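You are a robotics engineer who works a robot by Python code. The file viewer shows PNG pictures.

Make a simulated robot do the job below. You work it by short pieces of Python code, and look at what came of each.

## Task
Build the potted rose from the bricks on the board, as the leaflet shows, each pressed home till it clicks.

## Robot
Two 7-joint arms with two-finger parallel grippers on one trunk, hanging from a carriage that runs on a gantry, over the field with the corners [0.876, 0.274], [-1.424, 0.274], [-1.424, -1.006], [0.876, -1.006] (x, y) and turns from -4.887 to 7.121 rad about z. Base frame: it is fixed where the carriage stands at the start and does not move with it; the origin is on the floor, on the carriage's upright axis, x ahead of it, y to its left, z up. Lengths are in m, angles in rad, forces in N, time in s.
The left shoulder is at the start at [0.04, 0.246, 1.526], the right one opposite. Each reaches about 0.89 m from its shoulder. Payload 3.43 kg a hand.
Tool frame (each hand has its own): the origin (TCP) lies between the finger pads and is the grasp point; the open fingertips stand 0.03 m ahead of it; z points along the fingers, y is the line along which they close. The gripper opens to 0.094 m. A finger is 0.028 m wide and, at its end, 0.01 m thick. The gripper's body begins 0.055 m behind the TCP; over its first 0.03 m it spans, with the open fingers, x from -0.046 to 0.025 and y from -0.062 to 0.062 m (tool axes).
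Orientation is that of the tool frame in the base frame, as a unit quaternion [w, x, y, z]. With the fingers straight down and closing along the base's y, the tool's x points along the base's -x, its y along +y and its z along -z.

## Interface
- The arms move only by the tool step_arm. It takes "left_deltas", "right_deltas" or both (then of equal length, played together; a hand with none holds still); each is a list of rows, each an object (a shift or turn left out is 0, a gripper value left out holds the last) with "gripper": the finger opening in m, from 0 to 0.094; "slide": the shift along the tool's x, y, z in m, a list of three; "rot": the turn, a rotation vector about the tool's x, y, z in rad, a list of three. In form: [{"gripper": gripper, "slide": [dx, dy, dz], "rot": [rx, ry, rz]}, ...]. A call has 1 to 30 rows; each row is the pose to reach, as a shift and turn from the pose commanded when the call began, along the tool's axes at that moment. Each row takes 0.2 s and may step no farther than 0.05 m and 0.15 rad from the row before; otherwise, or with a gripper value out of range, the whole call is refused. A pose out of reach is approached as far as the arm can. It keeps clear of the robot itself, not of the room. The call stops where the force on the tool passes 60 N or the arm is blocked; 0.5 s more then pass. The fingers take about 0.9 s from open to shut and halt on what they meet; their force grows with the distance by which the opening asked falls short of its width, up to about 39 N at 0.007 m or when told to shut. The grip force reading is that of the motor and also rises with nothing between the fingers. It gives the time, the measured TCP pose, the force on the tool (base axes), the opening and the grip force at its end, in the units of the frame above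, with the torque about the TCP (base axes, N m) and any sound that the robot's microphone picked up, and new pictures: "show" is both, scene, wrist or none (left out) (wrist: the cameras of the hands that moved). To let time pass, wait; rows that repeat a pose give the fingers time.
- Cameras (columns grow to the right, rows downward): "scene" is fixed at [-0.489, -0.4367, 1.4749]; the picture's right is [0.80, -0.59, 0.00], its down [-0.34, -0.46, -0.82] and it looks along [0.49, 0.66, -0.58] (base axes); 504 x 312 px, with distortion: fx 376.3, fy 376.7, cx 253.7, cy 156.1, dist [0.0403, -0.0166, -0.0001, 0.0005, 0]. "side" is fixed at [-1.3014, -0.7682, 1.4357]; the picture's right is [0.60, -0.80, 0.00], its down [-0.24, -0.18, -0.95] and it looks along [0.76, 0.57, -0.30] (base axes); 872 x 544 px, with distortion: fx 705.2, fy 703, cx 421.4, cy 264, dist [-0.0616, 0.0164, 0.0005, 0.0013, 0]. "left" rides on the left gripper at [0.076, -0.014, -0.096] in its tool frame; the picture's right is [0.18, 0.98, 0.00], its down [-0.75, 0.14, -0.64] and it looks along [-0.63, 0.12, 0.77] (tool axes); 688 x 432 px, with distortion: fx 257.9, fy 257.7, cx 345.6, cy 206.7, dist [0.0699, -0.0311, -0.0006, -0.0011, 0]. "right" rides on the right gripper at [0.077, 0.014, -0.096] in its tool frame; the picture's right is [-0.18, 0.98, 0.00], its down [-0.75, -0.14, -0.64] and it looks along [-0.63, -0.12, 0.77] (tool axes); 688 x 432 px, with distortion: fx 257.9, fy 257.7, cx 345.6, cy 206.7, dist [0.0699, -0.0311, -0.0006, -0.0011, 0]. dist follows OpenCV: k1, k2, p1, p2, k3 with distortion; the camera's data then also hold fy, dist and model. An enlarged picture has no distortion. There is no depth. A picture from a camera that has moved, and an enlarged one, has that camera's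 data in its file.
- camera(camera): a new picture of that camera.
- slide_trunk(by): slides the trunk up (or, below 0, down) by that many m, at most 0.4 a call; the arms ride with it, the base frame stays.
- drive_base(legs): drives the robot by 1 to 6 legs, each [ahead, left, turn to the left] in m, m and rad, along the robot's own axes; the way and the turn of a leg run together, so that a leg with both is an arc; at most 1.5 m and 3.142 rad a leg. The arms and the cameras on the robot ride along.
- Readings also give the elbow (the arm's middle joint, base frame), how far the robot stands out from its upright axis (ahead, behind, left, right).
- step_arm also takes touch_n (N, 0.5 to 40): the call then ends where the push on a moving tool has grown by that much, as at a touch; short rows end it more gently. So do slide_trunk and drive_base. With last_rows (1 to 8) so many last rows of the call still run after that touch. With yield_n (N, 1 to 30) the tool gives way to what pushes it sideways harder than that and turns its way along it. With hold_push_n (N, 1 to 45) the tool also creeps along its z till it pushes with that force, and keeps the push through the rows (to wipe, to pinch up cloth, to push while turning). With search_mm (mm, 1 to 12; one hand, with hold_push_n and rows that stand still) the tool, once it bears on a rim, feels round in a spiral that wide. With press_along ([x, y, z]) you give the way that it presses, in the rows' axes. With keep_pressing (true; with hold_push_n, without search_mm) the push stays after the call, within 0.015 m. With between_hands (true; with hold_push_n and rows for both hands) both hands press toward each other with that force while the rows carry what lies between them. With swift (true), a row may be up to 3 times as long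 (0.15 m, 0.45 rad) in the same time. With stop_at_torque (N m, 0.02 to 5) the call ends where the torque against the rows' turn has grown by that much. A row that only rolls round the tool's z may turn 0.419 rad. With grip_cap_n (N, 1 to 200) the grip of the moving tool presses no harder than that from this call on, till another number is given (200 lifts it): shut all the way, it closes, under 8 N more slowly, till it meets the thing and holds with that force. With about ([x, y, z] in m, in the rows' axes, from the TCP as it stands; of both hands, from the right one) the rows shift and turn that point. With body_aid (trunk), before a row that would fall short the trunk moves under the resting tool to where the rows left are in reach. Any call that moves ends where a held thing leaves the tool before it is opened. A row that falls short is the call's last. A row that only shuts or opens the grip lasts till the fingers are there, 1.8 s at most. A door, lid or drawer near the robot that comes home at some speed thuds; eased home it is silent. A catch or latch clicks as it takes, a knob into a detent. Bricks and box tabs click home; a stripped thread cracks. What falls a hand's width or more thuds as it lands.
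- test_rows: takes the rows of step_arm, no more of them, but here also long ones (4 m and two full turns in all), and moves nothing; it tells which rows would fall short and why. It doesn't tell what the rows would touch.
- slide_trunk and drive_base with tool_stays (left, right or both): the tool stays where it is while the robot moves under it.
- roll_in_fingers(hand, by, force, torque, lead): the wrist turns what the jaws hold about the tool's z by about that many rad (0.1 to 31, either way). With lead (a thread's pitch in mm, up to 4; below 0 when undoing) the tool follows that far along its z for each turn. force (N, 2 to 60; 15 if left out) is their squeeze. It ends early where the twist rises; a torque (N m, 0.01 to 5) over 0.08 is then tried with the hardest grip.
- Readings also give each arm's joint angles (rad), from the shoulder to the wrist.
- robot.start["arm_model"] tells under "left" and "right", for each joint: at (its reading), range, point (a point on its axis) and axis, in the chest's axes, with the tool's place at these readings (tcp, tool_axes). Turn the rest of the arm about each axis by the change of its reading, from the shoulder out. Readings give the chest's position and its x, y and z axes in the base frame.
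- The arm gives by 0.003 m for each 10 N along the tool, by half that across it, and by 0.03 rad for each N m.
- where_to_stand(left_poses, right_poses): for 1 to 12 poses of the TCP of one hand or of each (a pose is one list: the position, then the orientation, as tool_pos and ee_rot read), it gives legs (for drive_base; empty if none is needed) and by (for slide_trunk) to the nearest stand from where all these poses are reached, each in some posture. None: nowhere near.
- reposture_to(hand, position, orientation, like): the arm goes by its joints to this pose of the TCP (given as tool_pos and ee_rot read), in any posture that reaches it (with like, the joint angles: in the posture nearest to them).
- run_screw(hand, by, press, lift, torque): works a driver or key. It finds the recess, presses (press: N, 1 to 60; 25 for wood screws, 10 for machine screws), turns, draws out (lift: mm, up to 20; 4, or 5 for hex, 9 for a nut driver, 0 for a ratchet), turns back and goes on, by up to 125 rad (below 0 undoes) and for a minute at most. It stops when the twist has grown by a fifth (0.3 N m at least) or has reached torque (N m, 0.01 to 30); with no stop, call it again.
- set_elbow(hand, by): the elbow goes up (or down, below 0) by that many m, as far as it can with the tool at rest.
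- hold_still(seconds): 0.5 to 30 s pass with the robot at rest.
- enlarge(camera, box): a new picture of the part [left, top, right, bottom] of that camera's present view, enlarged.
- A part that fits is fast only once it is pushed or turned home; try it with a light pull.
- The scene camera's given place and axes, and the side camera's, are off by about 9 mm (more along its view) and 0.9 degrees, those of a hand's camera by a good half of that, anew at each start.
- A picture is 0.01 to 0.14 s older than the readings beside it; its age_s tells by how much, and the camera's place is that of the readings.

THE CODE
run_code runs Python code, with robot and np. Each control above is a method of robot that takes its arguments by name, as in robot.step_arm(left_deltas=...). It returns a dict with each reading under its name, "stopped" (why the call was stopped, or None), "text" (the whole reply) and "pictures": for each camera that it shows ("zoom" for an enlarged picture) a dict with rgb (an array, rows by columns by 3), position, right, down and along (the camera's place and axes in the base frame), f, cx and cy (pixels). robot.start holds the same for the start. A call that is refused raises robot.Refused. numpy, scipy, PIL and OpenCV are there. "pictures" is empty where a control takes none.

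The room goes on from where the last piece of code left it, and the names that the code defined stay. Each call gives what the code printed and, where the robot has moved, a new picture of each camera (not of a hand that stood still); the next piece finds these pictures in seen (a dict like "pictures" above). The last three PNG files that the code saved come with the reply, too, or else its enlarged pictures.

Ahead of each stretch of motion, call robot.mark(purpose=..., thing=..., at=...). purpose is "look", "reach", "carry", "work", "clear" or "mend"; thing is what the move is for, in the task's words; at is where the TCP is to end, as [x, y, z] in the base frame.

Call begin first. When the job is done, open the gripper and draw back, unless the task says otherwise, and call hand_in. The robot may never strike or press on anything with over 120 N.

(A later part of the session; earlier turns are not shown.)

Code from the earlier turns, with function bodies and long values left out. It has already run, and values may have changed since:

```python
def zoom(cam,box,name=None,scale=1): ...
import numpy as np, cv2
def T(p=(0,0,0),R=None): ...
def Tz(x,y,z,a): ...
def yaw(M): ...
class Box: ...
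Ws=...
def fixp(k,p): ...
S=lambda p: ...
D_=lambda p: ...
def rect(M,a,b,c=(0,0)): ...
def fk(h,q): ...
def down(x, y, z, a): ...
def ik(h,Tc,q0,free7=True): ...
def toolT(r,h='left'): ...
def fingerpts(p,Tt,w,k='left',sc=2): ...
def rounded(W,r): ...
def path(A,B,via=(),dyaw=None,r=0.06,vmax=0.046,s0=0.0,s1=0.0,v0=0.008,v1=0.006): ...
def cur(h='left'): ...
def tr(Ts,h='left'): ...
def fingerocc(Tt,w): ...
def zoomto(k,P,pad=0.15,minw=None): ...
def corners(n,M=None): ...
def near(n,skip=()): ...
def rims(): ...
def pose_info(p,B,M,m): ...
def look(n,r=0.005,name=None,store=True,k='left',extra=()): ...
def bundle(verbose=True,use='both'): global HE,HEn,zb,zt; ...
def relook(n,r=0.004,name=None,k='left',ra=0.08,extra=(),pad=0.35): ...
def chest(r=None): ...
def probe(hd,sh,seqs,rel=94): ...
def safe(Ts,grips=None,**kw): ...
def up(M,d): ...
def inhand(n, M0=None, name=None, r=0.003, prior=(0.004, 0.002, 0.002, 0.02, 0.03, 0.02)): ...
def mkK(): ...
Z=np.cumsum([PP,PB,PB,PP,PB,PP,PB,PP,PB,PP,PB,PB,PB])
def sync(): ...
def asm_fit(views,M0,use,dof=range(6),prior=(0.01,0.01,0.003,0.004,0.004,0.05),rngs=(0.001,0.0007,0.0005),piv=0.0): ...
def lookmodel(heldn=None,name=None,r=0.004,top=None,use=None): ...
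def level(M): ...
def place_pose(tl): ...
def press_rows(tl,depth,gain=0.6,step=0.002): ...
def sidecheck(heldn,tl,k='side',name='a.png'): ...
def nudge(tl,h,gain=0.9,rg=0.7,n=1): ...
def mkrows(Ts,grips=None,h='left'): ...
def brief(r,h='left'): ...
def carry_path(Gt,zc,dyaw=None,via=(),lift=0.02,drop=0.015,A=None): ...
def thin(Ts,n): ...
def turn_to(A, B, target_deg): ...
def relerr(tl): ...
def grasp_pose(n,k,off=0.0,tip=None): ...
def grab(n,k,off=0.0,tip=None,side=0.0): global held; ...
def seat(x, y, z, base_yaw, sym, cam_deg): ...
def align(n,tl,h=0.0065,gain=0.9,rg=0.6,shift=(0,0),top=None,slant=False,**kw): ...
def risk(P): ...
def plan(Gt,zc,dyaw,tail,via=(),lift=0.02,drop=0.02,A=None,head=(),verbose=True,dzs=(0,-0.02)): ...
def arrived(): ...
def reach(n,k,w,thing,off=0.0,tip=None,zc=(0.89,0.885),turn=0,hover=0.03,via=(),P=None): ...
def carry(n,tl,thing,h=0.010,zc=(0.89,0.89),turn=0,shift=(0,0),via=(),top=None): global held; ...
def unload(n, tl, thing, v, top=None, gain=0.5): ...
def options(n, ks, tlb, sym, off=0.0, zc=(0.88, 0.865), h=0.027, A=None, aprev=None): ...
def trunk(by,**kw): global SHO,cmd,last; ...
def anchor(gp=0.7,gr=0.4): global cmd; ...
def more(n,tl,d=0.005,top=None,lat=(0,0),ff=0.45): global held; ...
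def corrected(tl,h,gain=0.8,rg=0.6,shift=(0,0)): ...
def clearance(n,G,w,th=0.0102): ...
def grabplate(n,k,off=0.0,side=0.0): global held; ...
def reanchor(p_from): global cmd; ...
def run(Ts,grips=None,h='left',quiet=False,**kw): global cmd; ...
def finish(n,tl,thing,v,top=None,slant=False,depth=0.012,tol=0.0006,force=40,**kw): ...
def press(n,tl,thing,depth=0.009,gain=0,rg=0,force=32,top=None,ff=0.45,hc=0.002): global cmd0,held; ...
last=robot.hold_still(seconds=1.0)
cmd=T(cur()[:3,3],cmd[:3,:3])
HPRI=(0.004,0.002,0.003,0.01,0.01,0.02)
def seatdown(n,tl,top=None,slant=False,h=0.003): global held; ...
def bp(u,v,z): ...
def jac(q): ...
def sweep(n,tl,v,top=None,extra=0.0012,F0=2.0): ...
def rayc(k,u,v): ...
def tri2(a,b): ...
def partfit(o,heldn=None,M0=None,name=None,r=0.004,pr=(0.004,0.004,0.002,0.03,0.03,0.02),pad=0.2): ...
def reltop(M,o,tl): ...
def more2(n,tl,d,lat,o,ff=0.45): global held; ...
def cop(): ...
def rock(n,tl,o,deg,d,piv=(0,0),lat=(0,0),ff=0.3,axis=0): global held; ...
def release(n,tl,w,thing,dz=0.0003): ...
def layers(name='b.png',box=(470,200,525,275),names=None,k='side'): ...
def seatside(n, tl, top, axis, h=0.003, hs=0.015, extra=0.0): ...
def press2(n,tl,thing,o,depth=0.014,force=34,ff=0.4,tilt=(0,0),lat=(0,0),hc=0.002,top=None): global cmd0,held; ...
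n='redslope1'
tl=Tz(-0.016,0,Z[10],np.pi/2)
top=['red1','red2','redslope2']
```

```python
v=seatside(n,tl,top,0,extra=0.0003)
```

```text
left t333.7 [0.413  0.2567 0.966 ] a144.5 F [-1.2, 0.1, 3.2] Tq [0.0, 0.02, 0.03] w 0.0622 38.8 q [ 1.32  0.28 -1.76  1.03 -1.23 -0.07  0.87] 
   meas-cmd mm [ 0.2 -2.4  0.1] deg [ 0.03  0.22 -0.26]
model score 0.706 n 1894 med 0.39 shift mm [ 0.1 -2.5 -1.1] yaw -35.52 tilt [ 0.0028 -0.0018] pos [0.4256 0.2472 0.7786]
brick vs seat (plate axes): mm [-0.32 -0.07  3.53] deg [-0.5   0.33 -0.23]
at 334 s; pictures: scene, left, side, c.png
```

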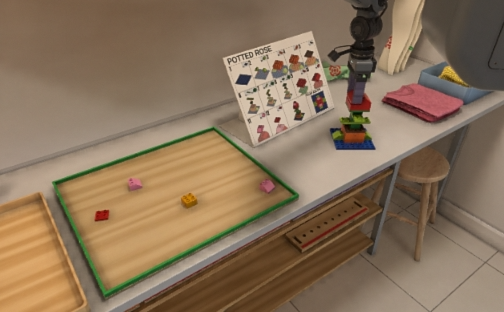

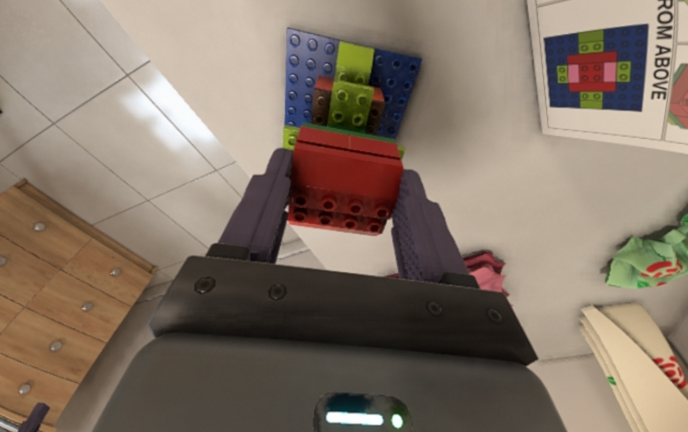

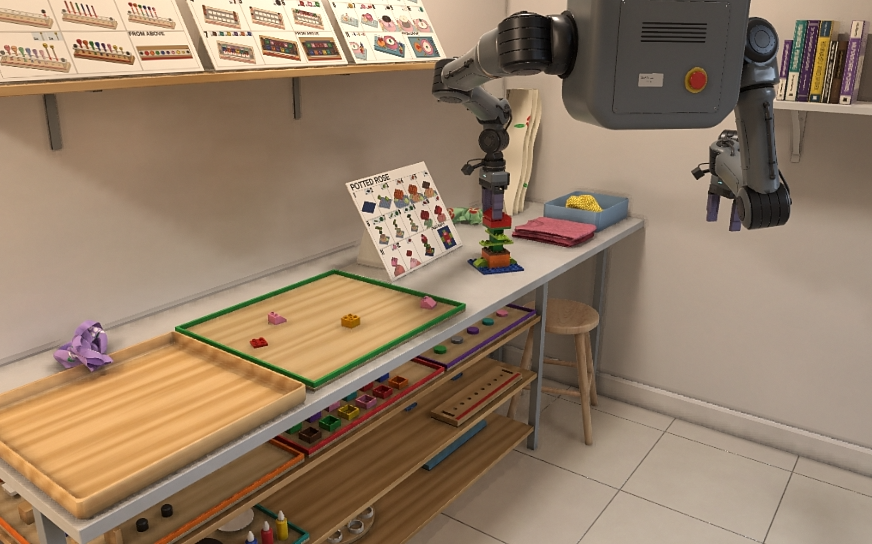

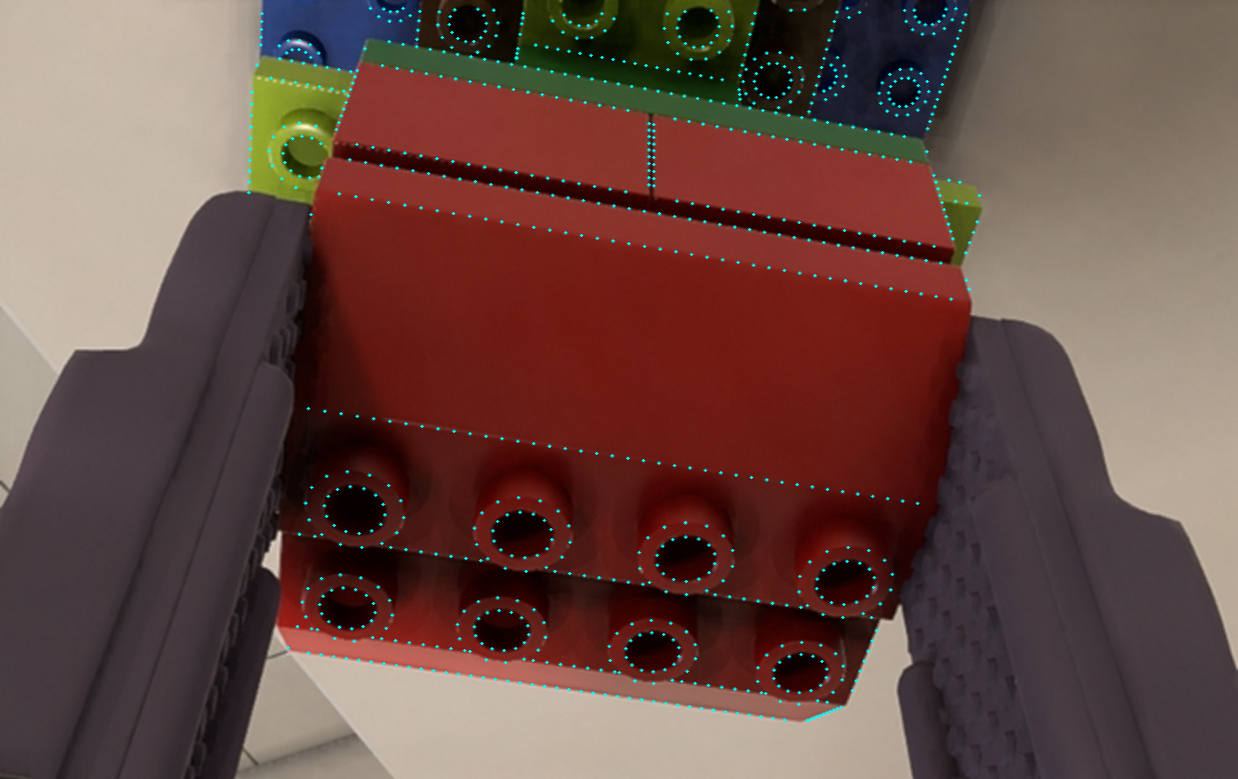

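```python
ck,d=press2(n,tl,'red slope','redslope2',depth=0.014,ff=0.38,tilt=(0,-1.3),lat=(0.0008,0),hc=0.002);print(ck)
Mr=partfit('red1',n);d=reltop(Mr,'red1',tl);Mr=partfit('red2',n);d=reltop(Mr,'red2',tl)
z=zoom('left',[275,115,425,245],'b.png',2)
```

```text
left t335.4 [0.412  0.2576 0.9613] a144.5 F [-3.2, -0.8, 32.9] Tq [-0.19, 0.1, -0.03] w 0.0622 39.2 q [ 1.31  0.3  -1.75  1.05 -1.21 -0.07  0.87] 
   > heard: click
   meas-cmd mm [ 4.1  2.2 13. ] deg [ 0.15  0.03 -0.25]
F plate axes [-2.2 -2.5 32.9] centre of pressure from the brick middle, mm [ 2.5 -3.3]
held redslope1 score 0.699 n 221 med 0.43 tool xyz mm [ 0.11 -0.35 36.49] yaw -90.32 tilt deg [ 0.4  -0.08]
redslope2 score 0.864 n 201 med 0.52 vs rigid model mm [-0.69  0.11 -0.26] deg [-0.26 -1.46 -0.25]
held vs its seat on redslope2 mm [-0.02 -0.14  0.07] deg [-0.25 -0.14 -0.09]
True
red1 score 0.908 n 44 med 0.19 vs rigid model mm [-1.29  0.42  0.41] deg [-0.34 -1.02 -0.31]
held vs its seat on red1 mm [ 0.82 -0.5  -1.05] deg [-0.17 -0.58 -0.03]
red2 score 0.904 n 44 med 0.19 vs rigid model mm [-1.23 -0.6   2.22] deg [-0.26 -1.83 -0.12]
held vs its seat on red2 mm [ 1.08  0.6  -2.81] deg [-0.25  0.23 -0.22]
at 335 s; pictures: scene, left, side, a.png, b.png
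```

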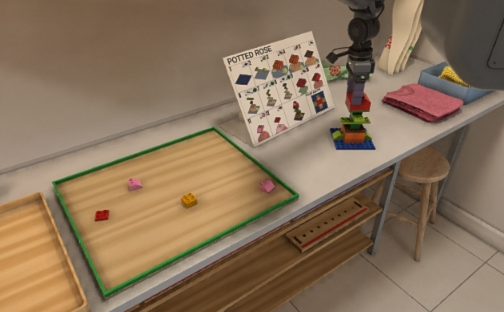

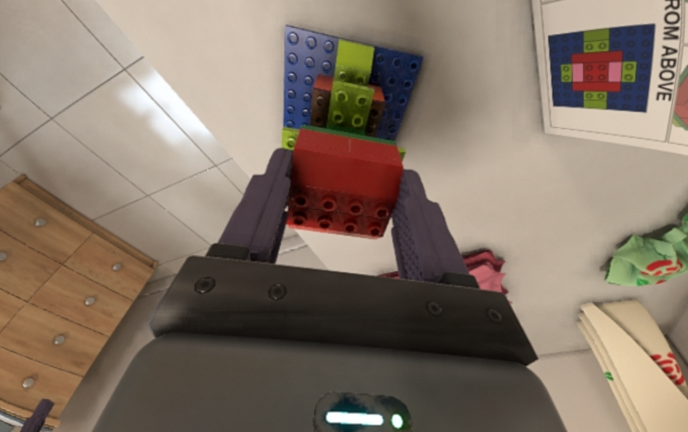

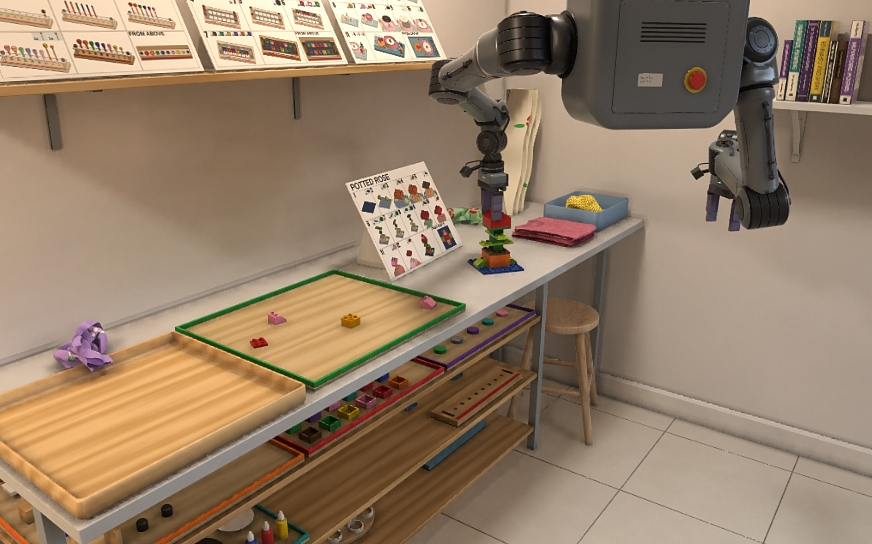

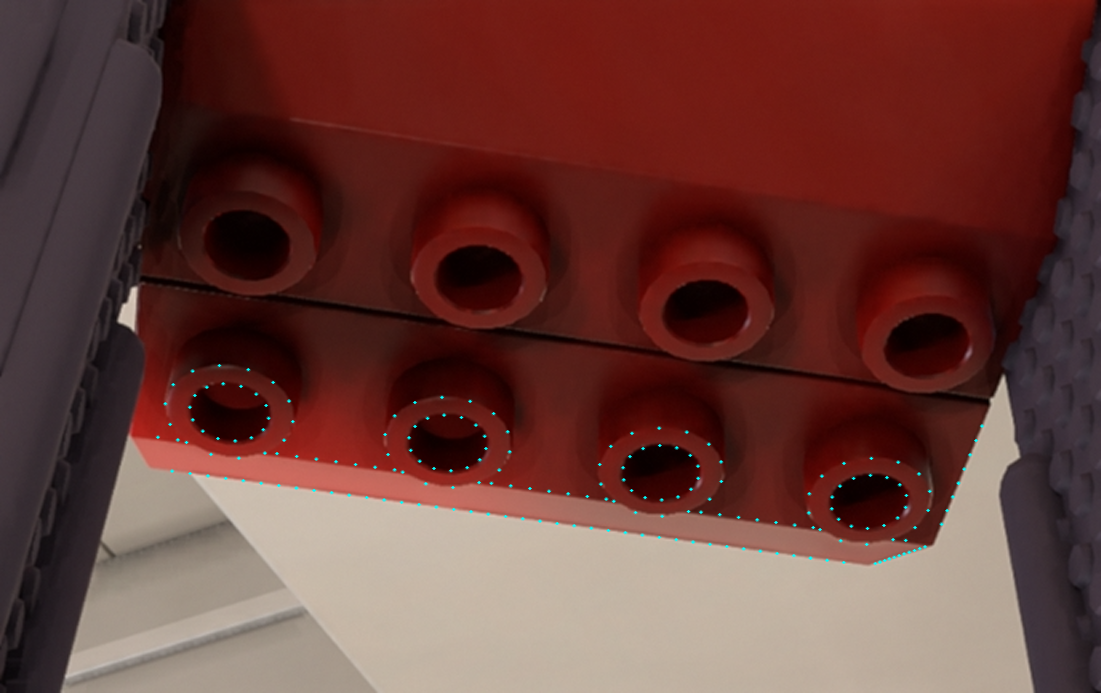

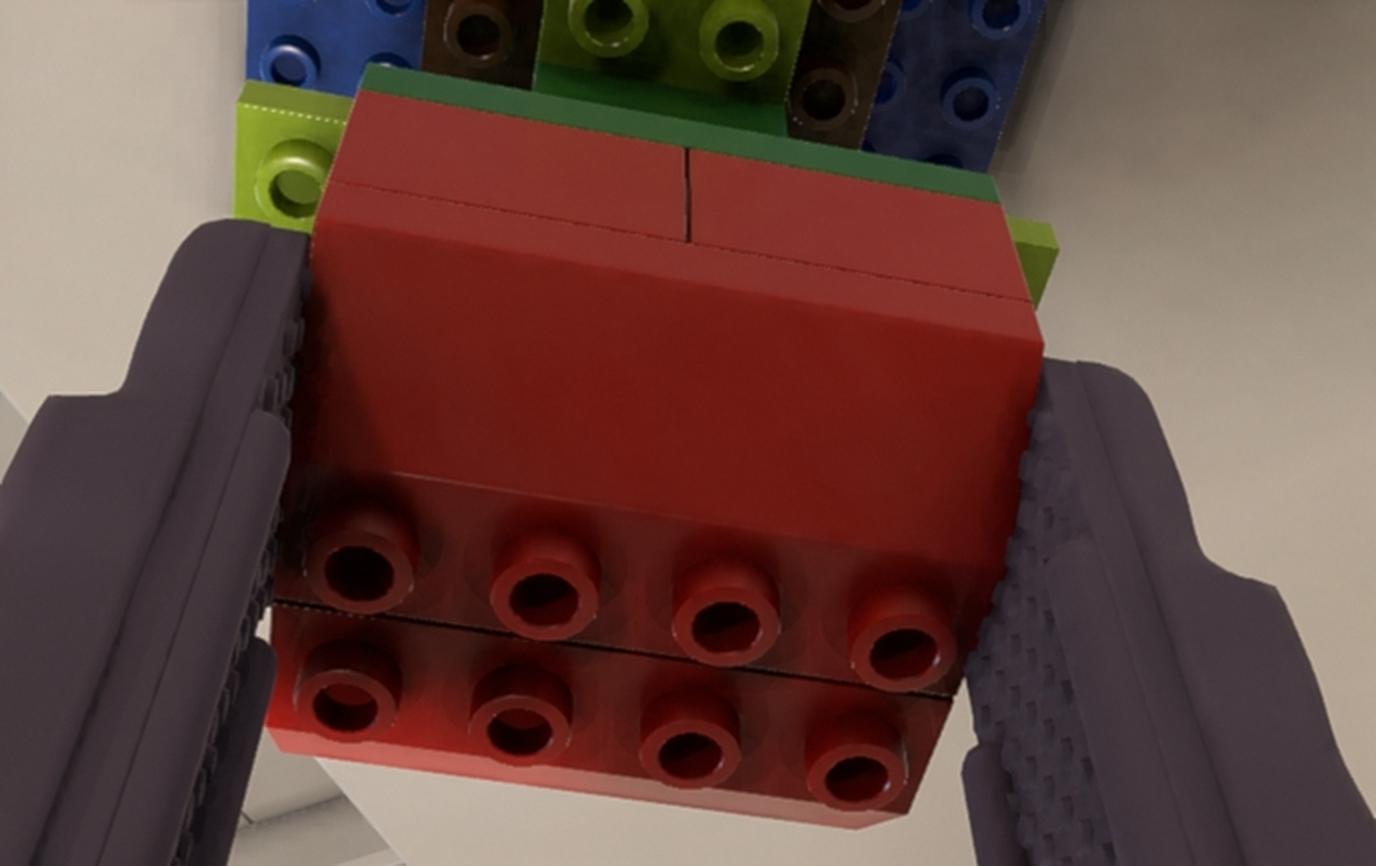

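```python
release(n,tl,0.078,'red slope',dz=0.0003);anchor(0.7,0)
n='pink1';print(np.degrees(yaw(Ws[n])),np.degrees(yaw(grasp_pose(n,3))),clearance(n,grasp_pose(n,3),0.048))
reach(n,3,0.048,'pink slope',off=0.002,tip=0.006,zc=(1.002,0.87),turn=25)
print(last['left_elbow'])
```

```text
left t336.6 [0.4118 0.2563 0.9611] a144.6 F [-0.8, -0.7, 0.1] Tq [-0.01, 0.01, 0.0] w 0.0784 0.0 q [ 1.31  0.28 -1.76  1.02 -1.23 -0.07  0.86] 
   meas-cmd mm [-0.6 -2.  -0.5] deg [-0.33  0.21 -0.15]
model score 0.68 n 1369 med 0.56 shift mm [-1.  -0.   0.2] yaw -35.81 tilt [0.0042 0.0002] pos [0.4245 0.2472 0.7787]
-99.38992015640466 170.61007984359534 {'rim': np.float64(156.0)}
plan rows 20 turn 26 (0, 0, 0, 0, 0)
left t340.9 [-0.2693  0.4318  0.8573] a170.2 F [0.0, 0.7, 0.3] Tq [0.02, 0.01, -0.02] w 0.0483 0.0 q [ 0.8   1.23 -1.96  0.72 -0.5   0.54  0.43] 
   meas-cmd mm [1.7 3.2 1.2] deg [-0.34  0.03 -0.37]
pink1 left score 0.691 n 168 med 0.36 shift mm [ 1.5 -1.2] deg -0.68
[-0.1877, 0.2114, 1.3134]
at 341 s; pictures: scene, left, side, a.png
```

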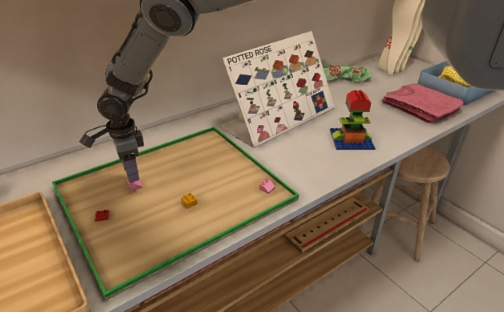

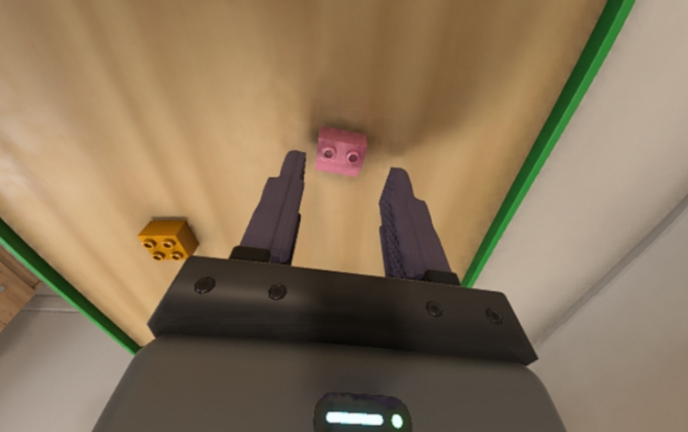

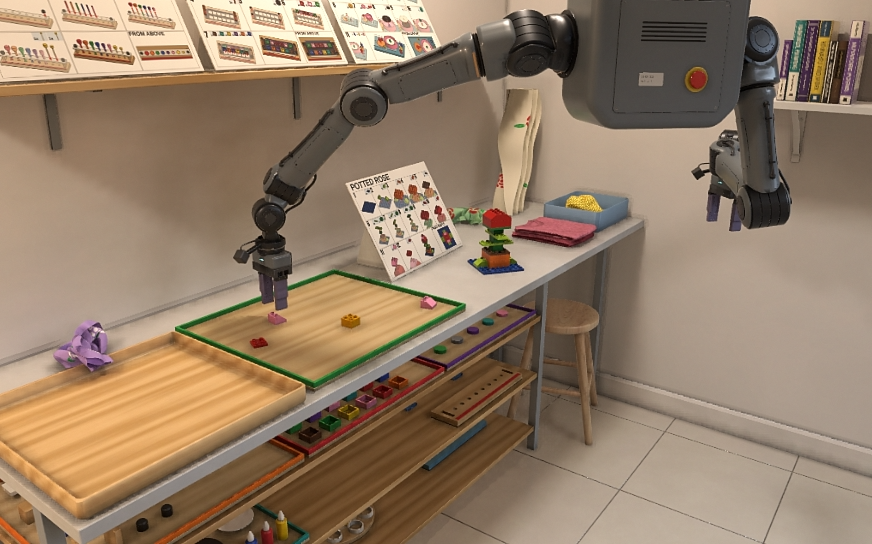

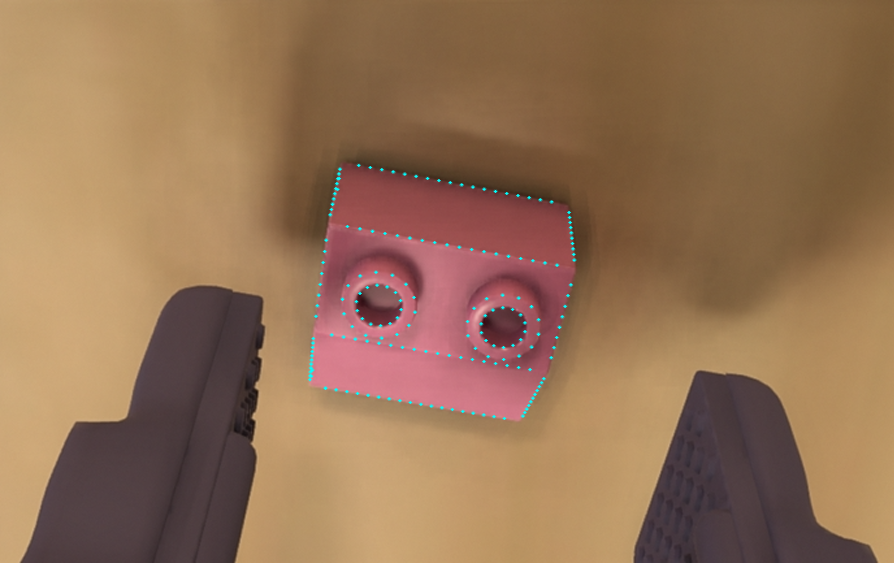

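```python
anchor(0.4,0)
grab(n,3,off=0.0015,tip=0.007)
Ws['plate']=level(Ws['plate']);Ws['plate'][2,3]=0.7785;sync()
tl=Tz(0,0.016,Z[11],0);print(np.degrees(yaw(place_pose(tl))),place_pose(tl)[:3,3])
```

```text
left t342.8 [-0.2682  0.4252  0.8244] a170.4 F [-0.3, 0.0, -0.3] Tq [-0.04, 0.02, -0.01] w 0.0483 0.0 q [ 0.68  1.12 -1.94  0.57 -0.42  0.59  0.49] 
   meas-cmd mm [ 0.8 -2.1  1.3] deg [-0.21  0.25  0.43]
pink1 left score 0.679 n 162 med 0.58 shift mm [ 0.9 -1.1] deg -0.1
before closing: brick in tool mm [-1.5  1.2 38.3]
grip 0.0303 38.8 [0.1, -0.7, 0.5]
held pink1 score 0.711 n 127 med 0.48 tool xyz mm [-1.26 -0.23 37.75] yaw 89.78 tilt deg [-0.1   0.13]
-125.58131312180532 [0.43295343 0.25942805 0.98265098]
at 344 s; pictures: scene, left, side, 814_zoom.png, 816_zoom.png
```

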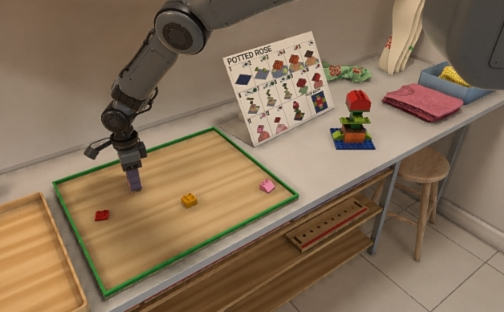

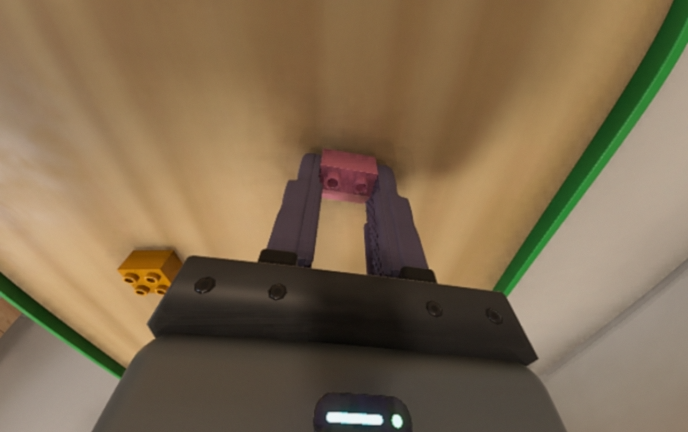

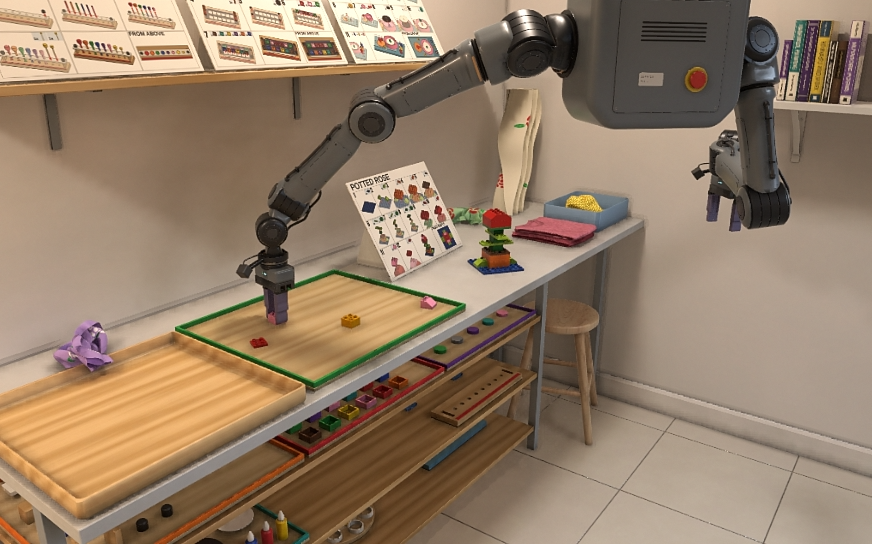

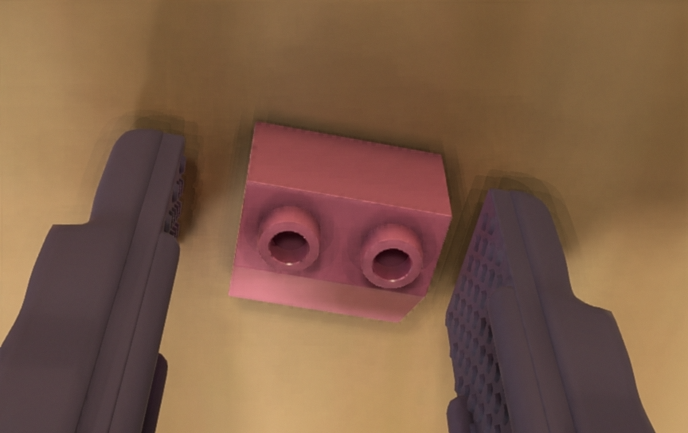

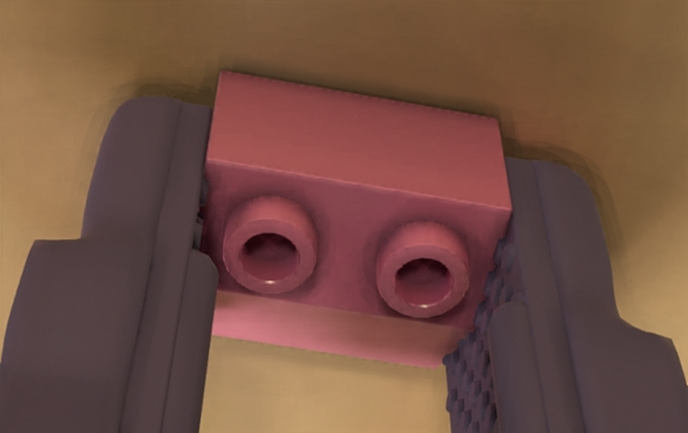

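```python
top=['redslope1','redslope2']
v=carry(n,tl,'pink slope',h=0.016,zc=(0.885,1.022),turn=64,top=top)
held=inhand(n,prior=HPRI,name='a.png');print(last['left_elbow'])
```

```text
plan rows 21 turn 64 (0, 0, 0, 0, np.float64(7.8))
left t348.4 [0.4309 0.2582 0.999 ] a-125.4 F [-0.5, 0.2, -0.7] Tq [0.0, -0.01, -0.02] w 0.0303 39.0 q [ 1.35  0.24 -1.71  0.98 -1.29 -0.07  2.43] 
   meas-cmd mm [-2.1 -1.2  0.3] deg [-0.04 -0.1   0.2 ]
held pink1 score 0.816 n 118 med 0.29 tool xyz mm [-0.99 -0.21 37.44] yaw 89.99 tilt deg [-0.24 -0.65]
model score 0.687 n 1962 med 0.46 shift mm [ 2.1 -0.5  0.2] yaw -35.47 tilt [-0.0022  0.0047] pos [0.4266 0.2468 0.7787]
brick vs seat (plate axes): mm [-1.99 -3.75 16.5 ] deg [-0.61  0.29  0.08]
held pink1 score 0.839 n 119 med 0.3 tool xyz mm [-0.97 -0.19 37.42] yaw 90.04 tilt deg [-0.31 -0.66]
[0.1615, 0.2118, 1.3494]
at 348 s; pictures: scene, left, side, c.png, a.png
```

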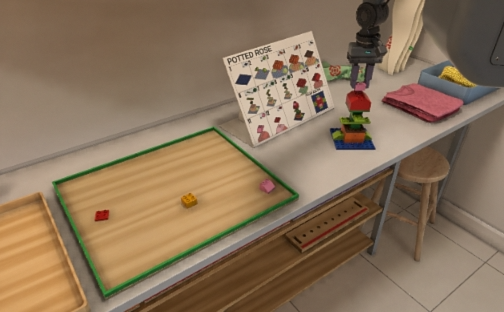

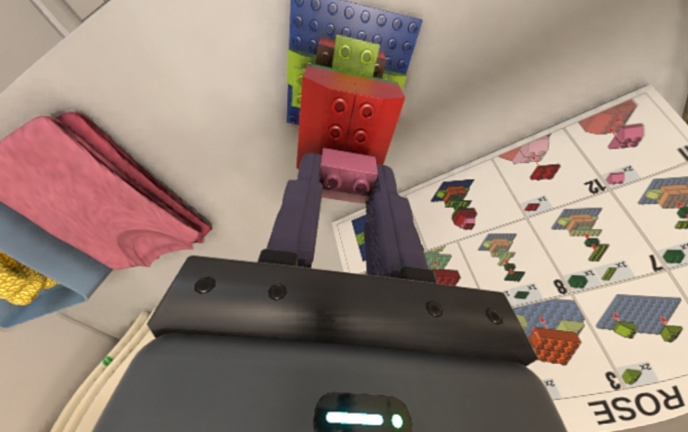

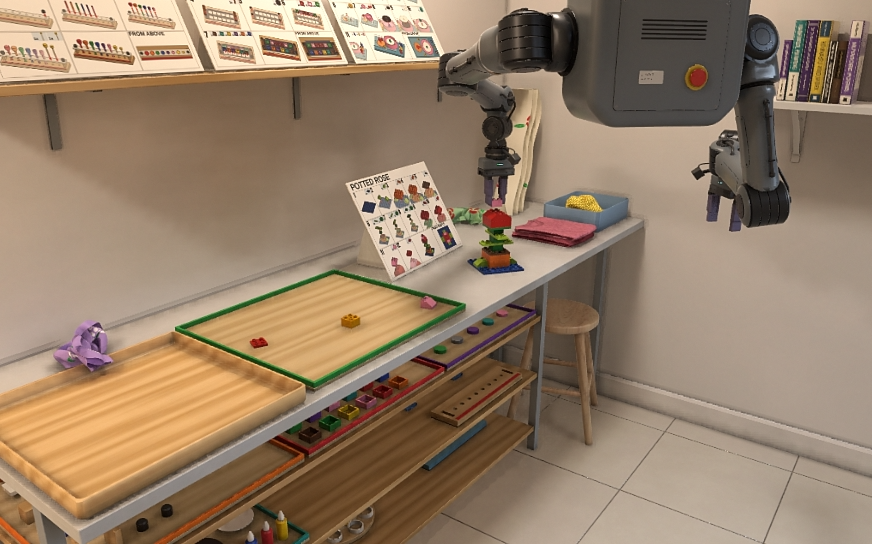

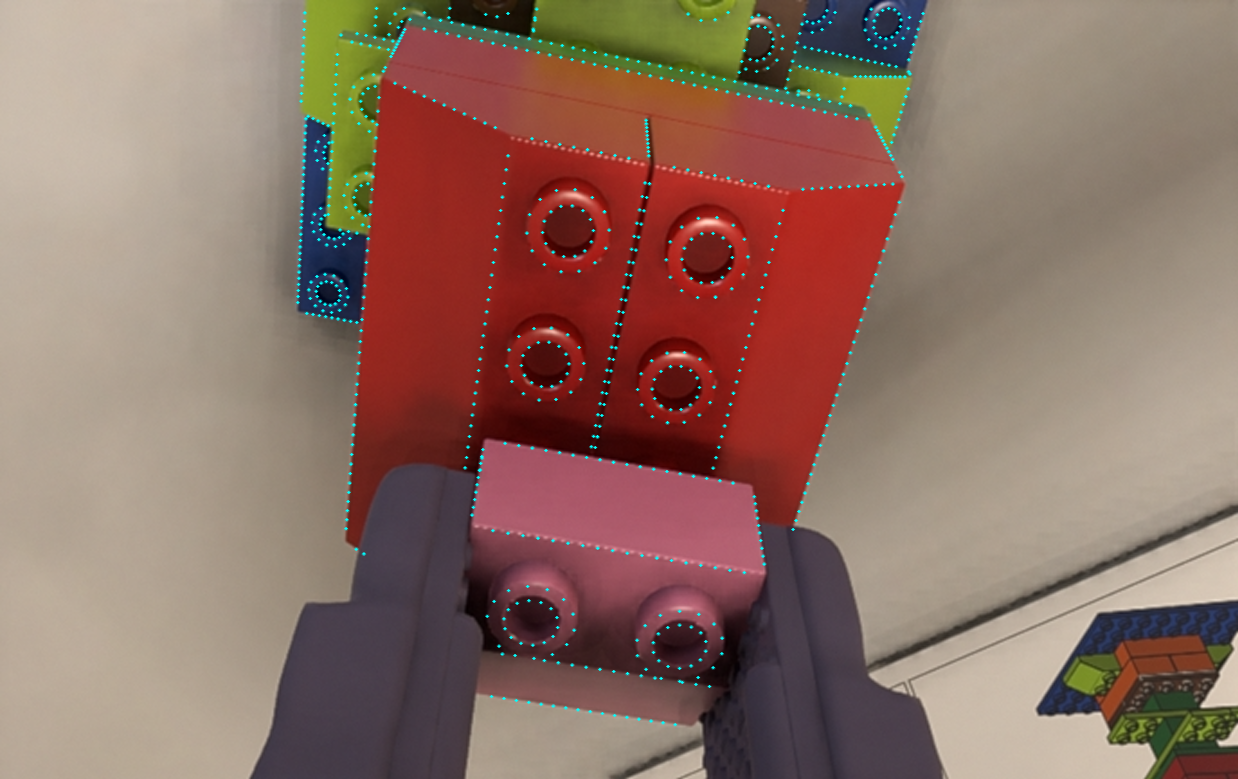

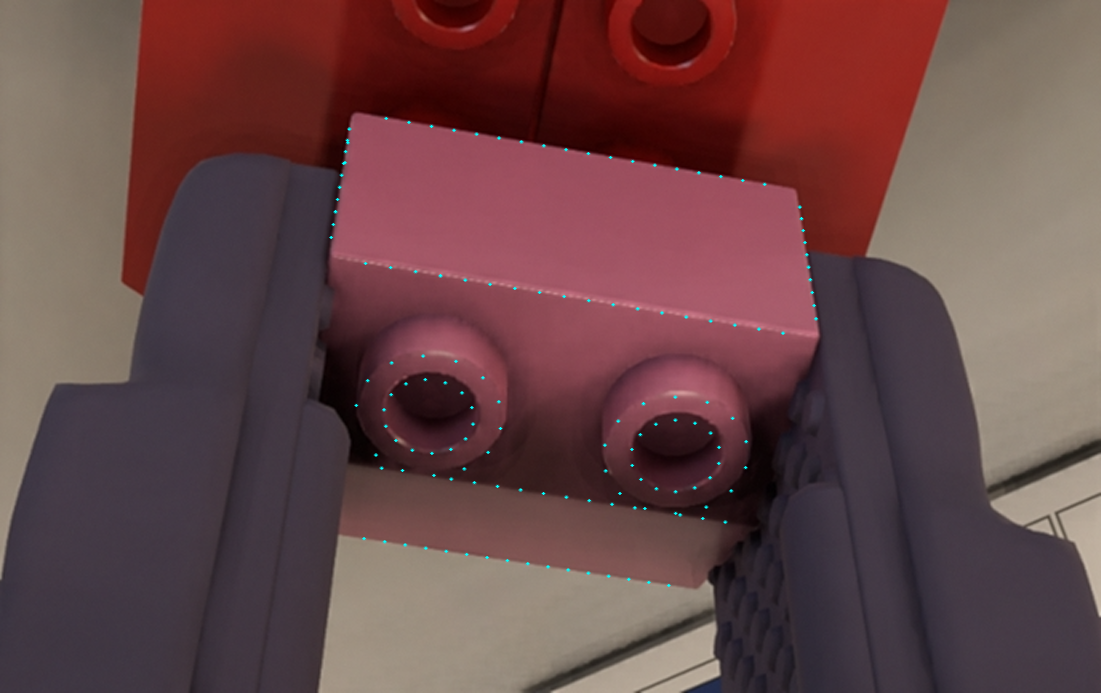

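```python
v=seatdown(n,tl,top,h=0.0033)
```

```text
left t349.3 [0.4358 0.2604 0.9872] a-125.5 F [-1.0, -0.8, 2.7] Tq [-0.06, 0.05, 0.01] w 0.0303 38.8 q [ 1.33  0.22 -1.72  0.93 -1.27 -0.07  2.41] 
   meas-cmd mm [1.3 0.4 1.5] deg [0.08 0.24 0.18]
model score 0.664 n 1688 med 0.5 shift mm [-0.5  0.9 -0.1] yaw -35.7 tilt [-0.0044 -0.0019] pos [0.4261 0.2477 0.7786]
brick vs seat (plate axes): mm [1.11 1.78 4.68] deg [-0.7   0.34  0.25]
at 349 s; pictures: scene, left, side, c.png
```

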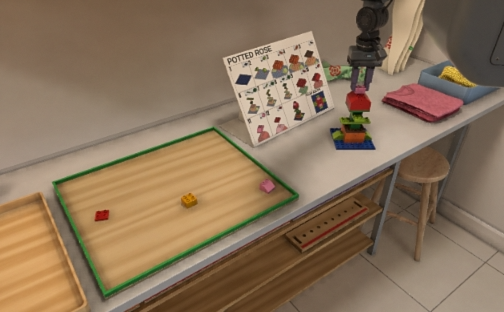

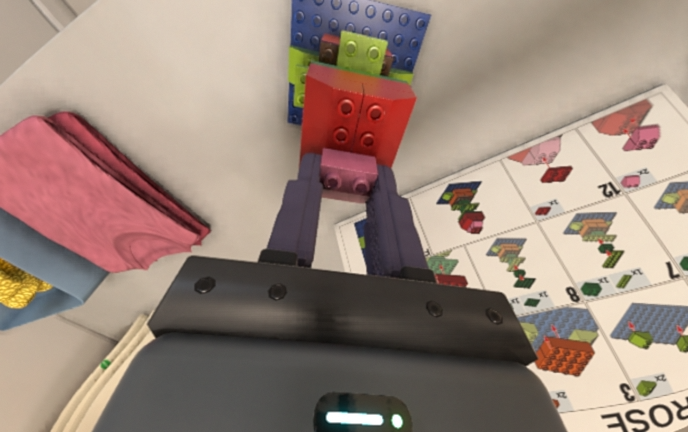

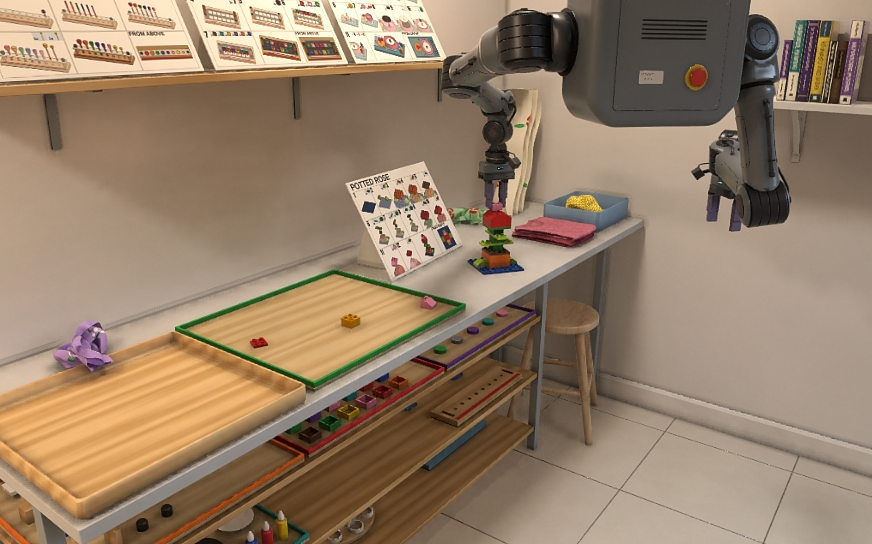

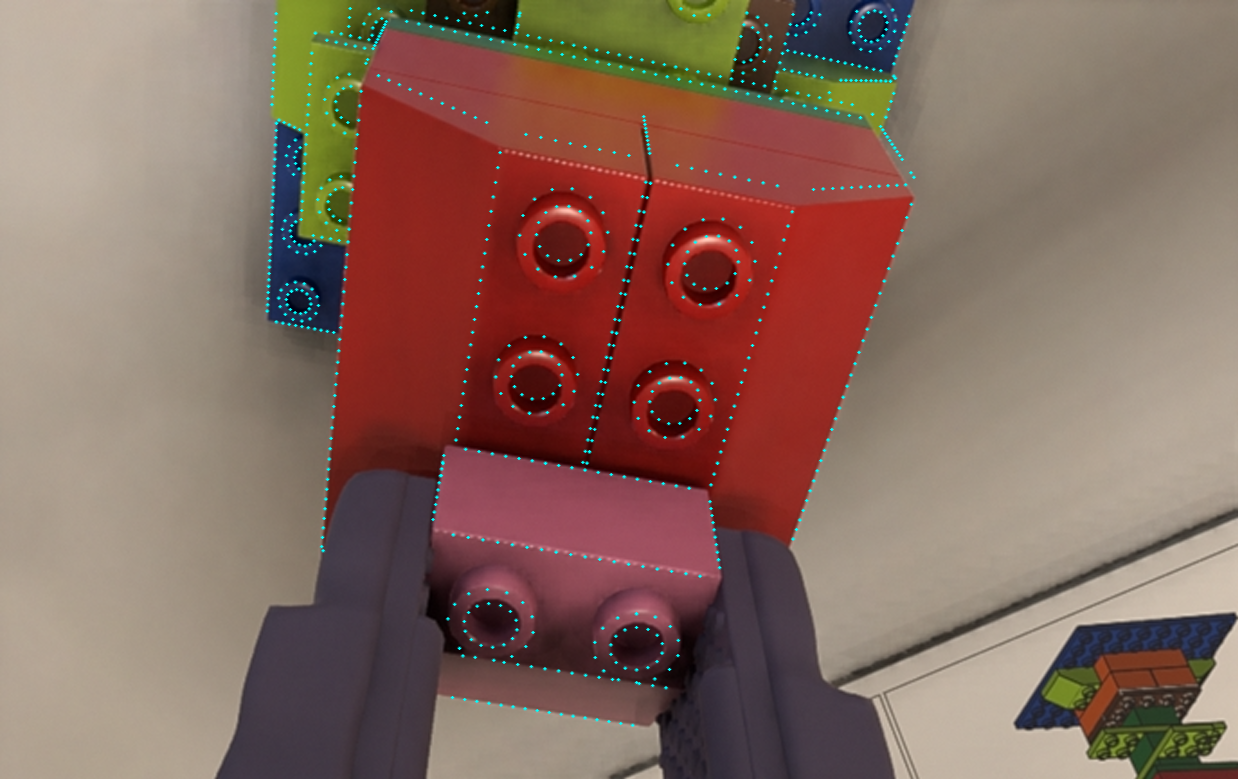

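```python
def toprel(n,tl,os,name='a.png'):
    ds=[]
    for i,o in enumerate(os):
        M=partfit(o,n,name=name if i==0 else None,r=0.005,pr=(0.004,0.004,0.001,0.012,0.012,0.01));ds.append(reltop(M,o,tl))
    return np.mean(ds,0)
d=toprel(n,tl,top);print(np.round(d[:3]*1e3,2))
```

```text
redslope1 score 0.702 n 146 med 0.25 vs rigid model mm [-0.06  1.52 -0.46] deg [-0.45 -0.63  0.12]
held vs its seat on redslope1 mm [1.47 0.04 5.08] deg [-0.25  0.97  0.14]
redslope2 score 0.736 n 164 med 0.25 vs rigid model mm [ 0.06  1.32 -0.12] deg [-0.9  -0.44  0.09]
held vs its seat on redslope2 mm [1.26 0.11 5.17] deg [0.2  0.79 0.17]
[1.37 0.07 5.13]
at 349 s; pictures: a.png
```

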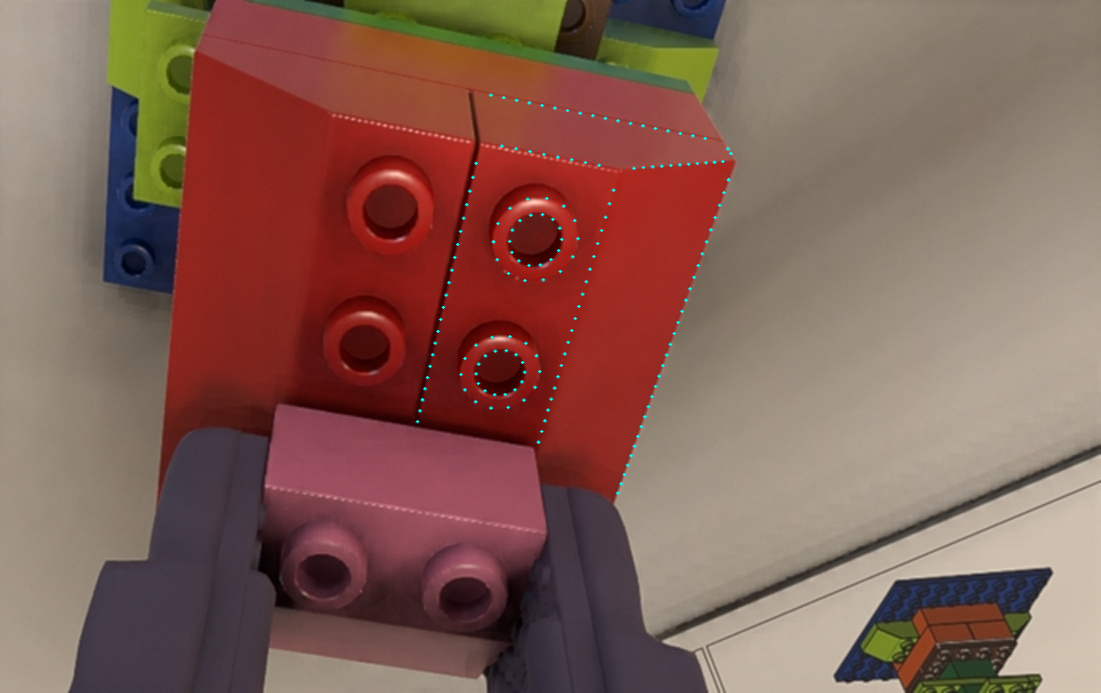

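```python
def slide(n,tl,dx,dy,dz,os):
    d=Ws['plate'][:3,:3]@np.r_[dx,dy,0]*1e-3;dz*=1e-3
    run([T(d*0.5+[0,0,dz])@cmd,T(d+[0,0,dz])@cmd]);v=toprel(n,tl,os);print(np.round(v[:3]*1e3,2));return v
d=slide(n,tl,-1.8,-2.0,0.1,top)
```

```text
left t349.9 [0.4343 0.2605 0.9874] a-125.4 F [0.5, -0.6, 2.6] Tq [-0.03, -0.04, 0.03] w 0.0303 39.3 q [ 1.33  0.22 -1.72  0.94 -1.26 -0.07  2.41] 
   meas-cmd mm [2.4 1.1 1.6] deg [-0.02 -0.07  0.29]
redslope1 score 0.717 n 147 med 0.25 vs rigid model mm [0.15 1.28 0.1 ] deg [-0.58 -0.74  0.31]
held vs its seat on redslope1 mm [ 0.28 -0.56  4.74] deg [-0.02  0.78  0.04]
redslope2 score 0.738 n 160 med 0.28 vs rigid model mm [0.37 1.15 0.97] deg [-0.9  -0.8   0.33]
held vs its seat on redslope2 mm [ 0.08 -0.37  4.4 ] deg [0.3  0.84 0.03]
[ 0.18 -0.47  4.57]
at 350 s; pictures: scene, side, a.png
```

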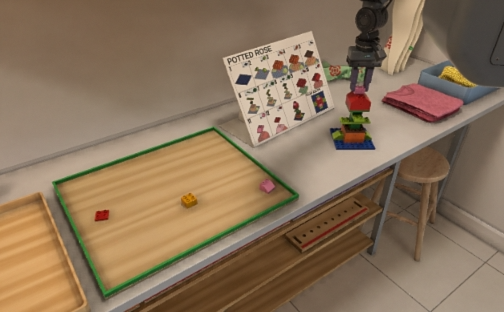

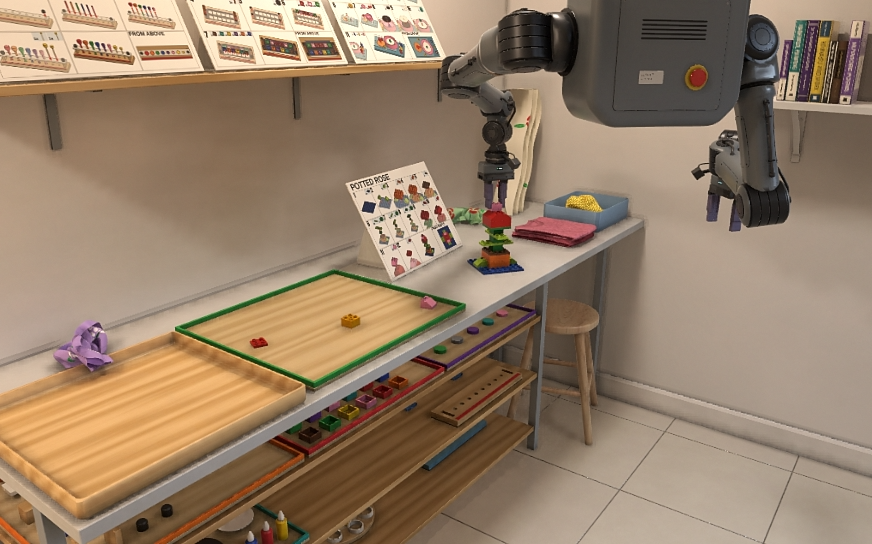

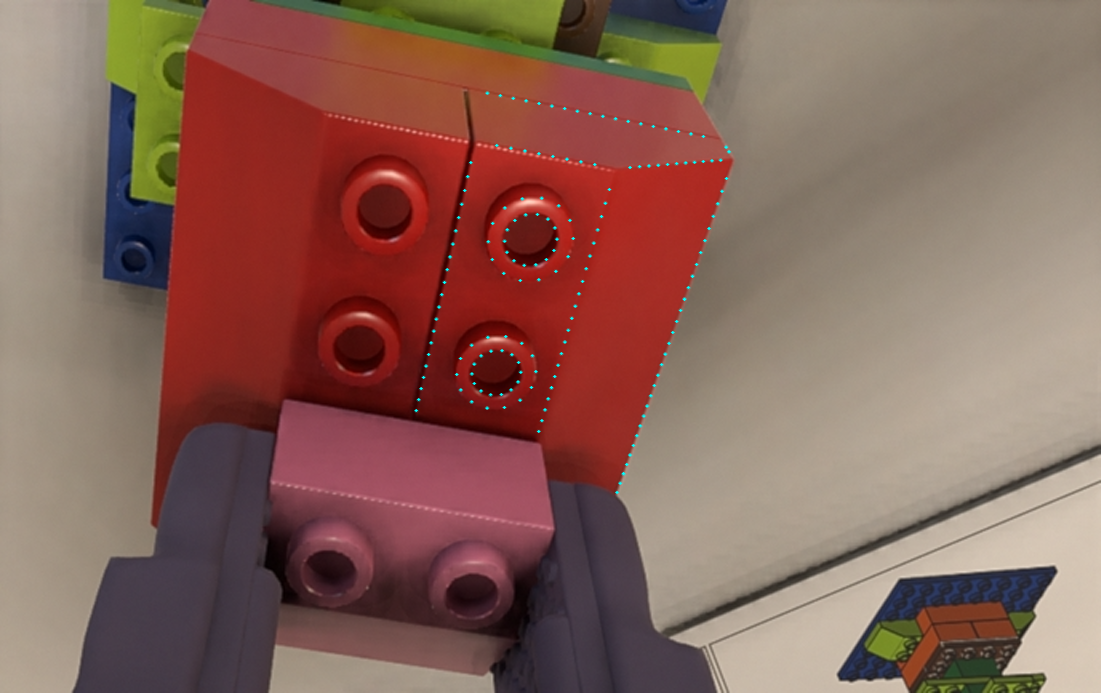

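```python
ck,d=press2(n,tl,'pink slope','redslope1',depth=0.011,ff=0.45,tilt=(-1.1,0),lat=(0,-0.001),hc=0.002,force=28);print(ck)
Mr=partfit('redslope2',n);d=reltop(Mr,'redslope2',tl)
z=zoom('left',[285,110,415,215],'b.png',2)
```

```text
left t351.4 [0.4352 0.2612 0.9825] a-125.2 F [2.3, 1.4, 27.2] Tq [-0.21, -0.03, -0.04] w 0.0303 39.2 q [ 1.32  0.22 -1.71  0.93 -1.26 -0.06  2.4 ] 
   > heard: click
   meas-cmd mm [ 8.3  5.4 12.6] deg [-0.   -0.51  0.44]
F plate axes [ 1.1  2.6 27.2] centre of pressure from the brick middle, mm [ 3.3 -9.7]
held pink1 score 0.817 n 116 med 0.29 tool xyz mm [-1.11 -0.15 37.6 ] yaw 90.13 tilt deg [-0.4  -0.64]
redslope1 score 0.687 n 120 med 0.23 vs rigid model mm [ 0.73  1.63 -1.11] deg [-0.83 -0.57  0.46]
held vs its seat on redslope1 mm [ 0.14 -0.33  0.98] deg [-0.56  0.35  0.14]
True
redslope2 score 0.739 n 160 med 0.29 vs rigid model mm [ 0.86  1.7  -0.43] deg [-0.85 -0.52  0.48]
held vs its seat on redslope2 mm [-0.02 -0.14  0.61] deg [-0.55  0.3   0.12]
at 351 s; pictures: scene, left, side, a.png, b.png
```

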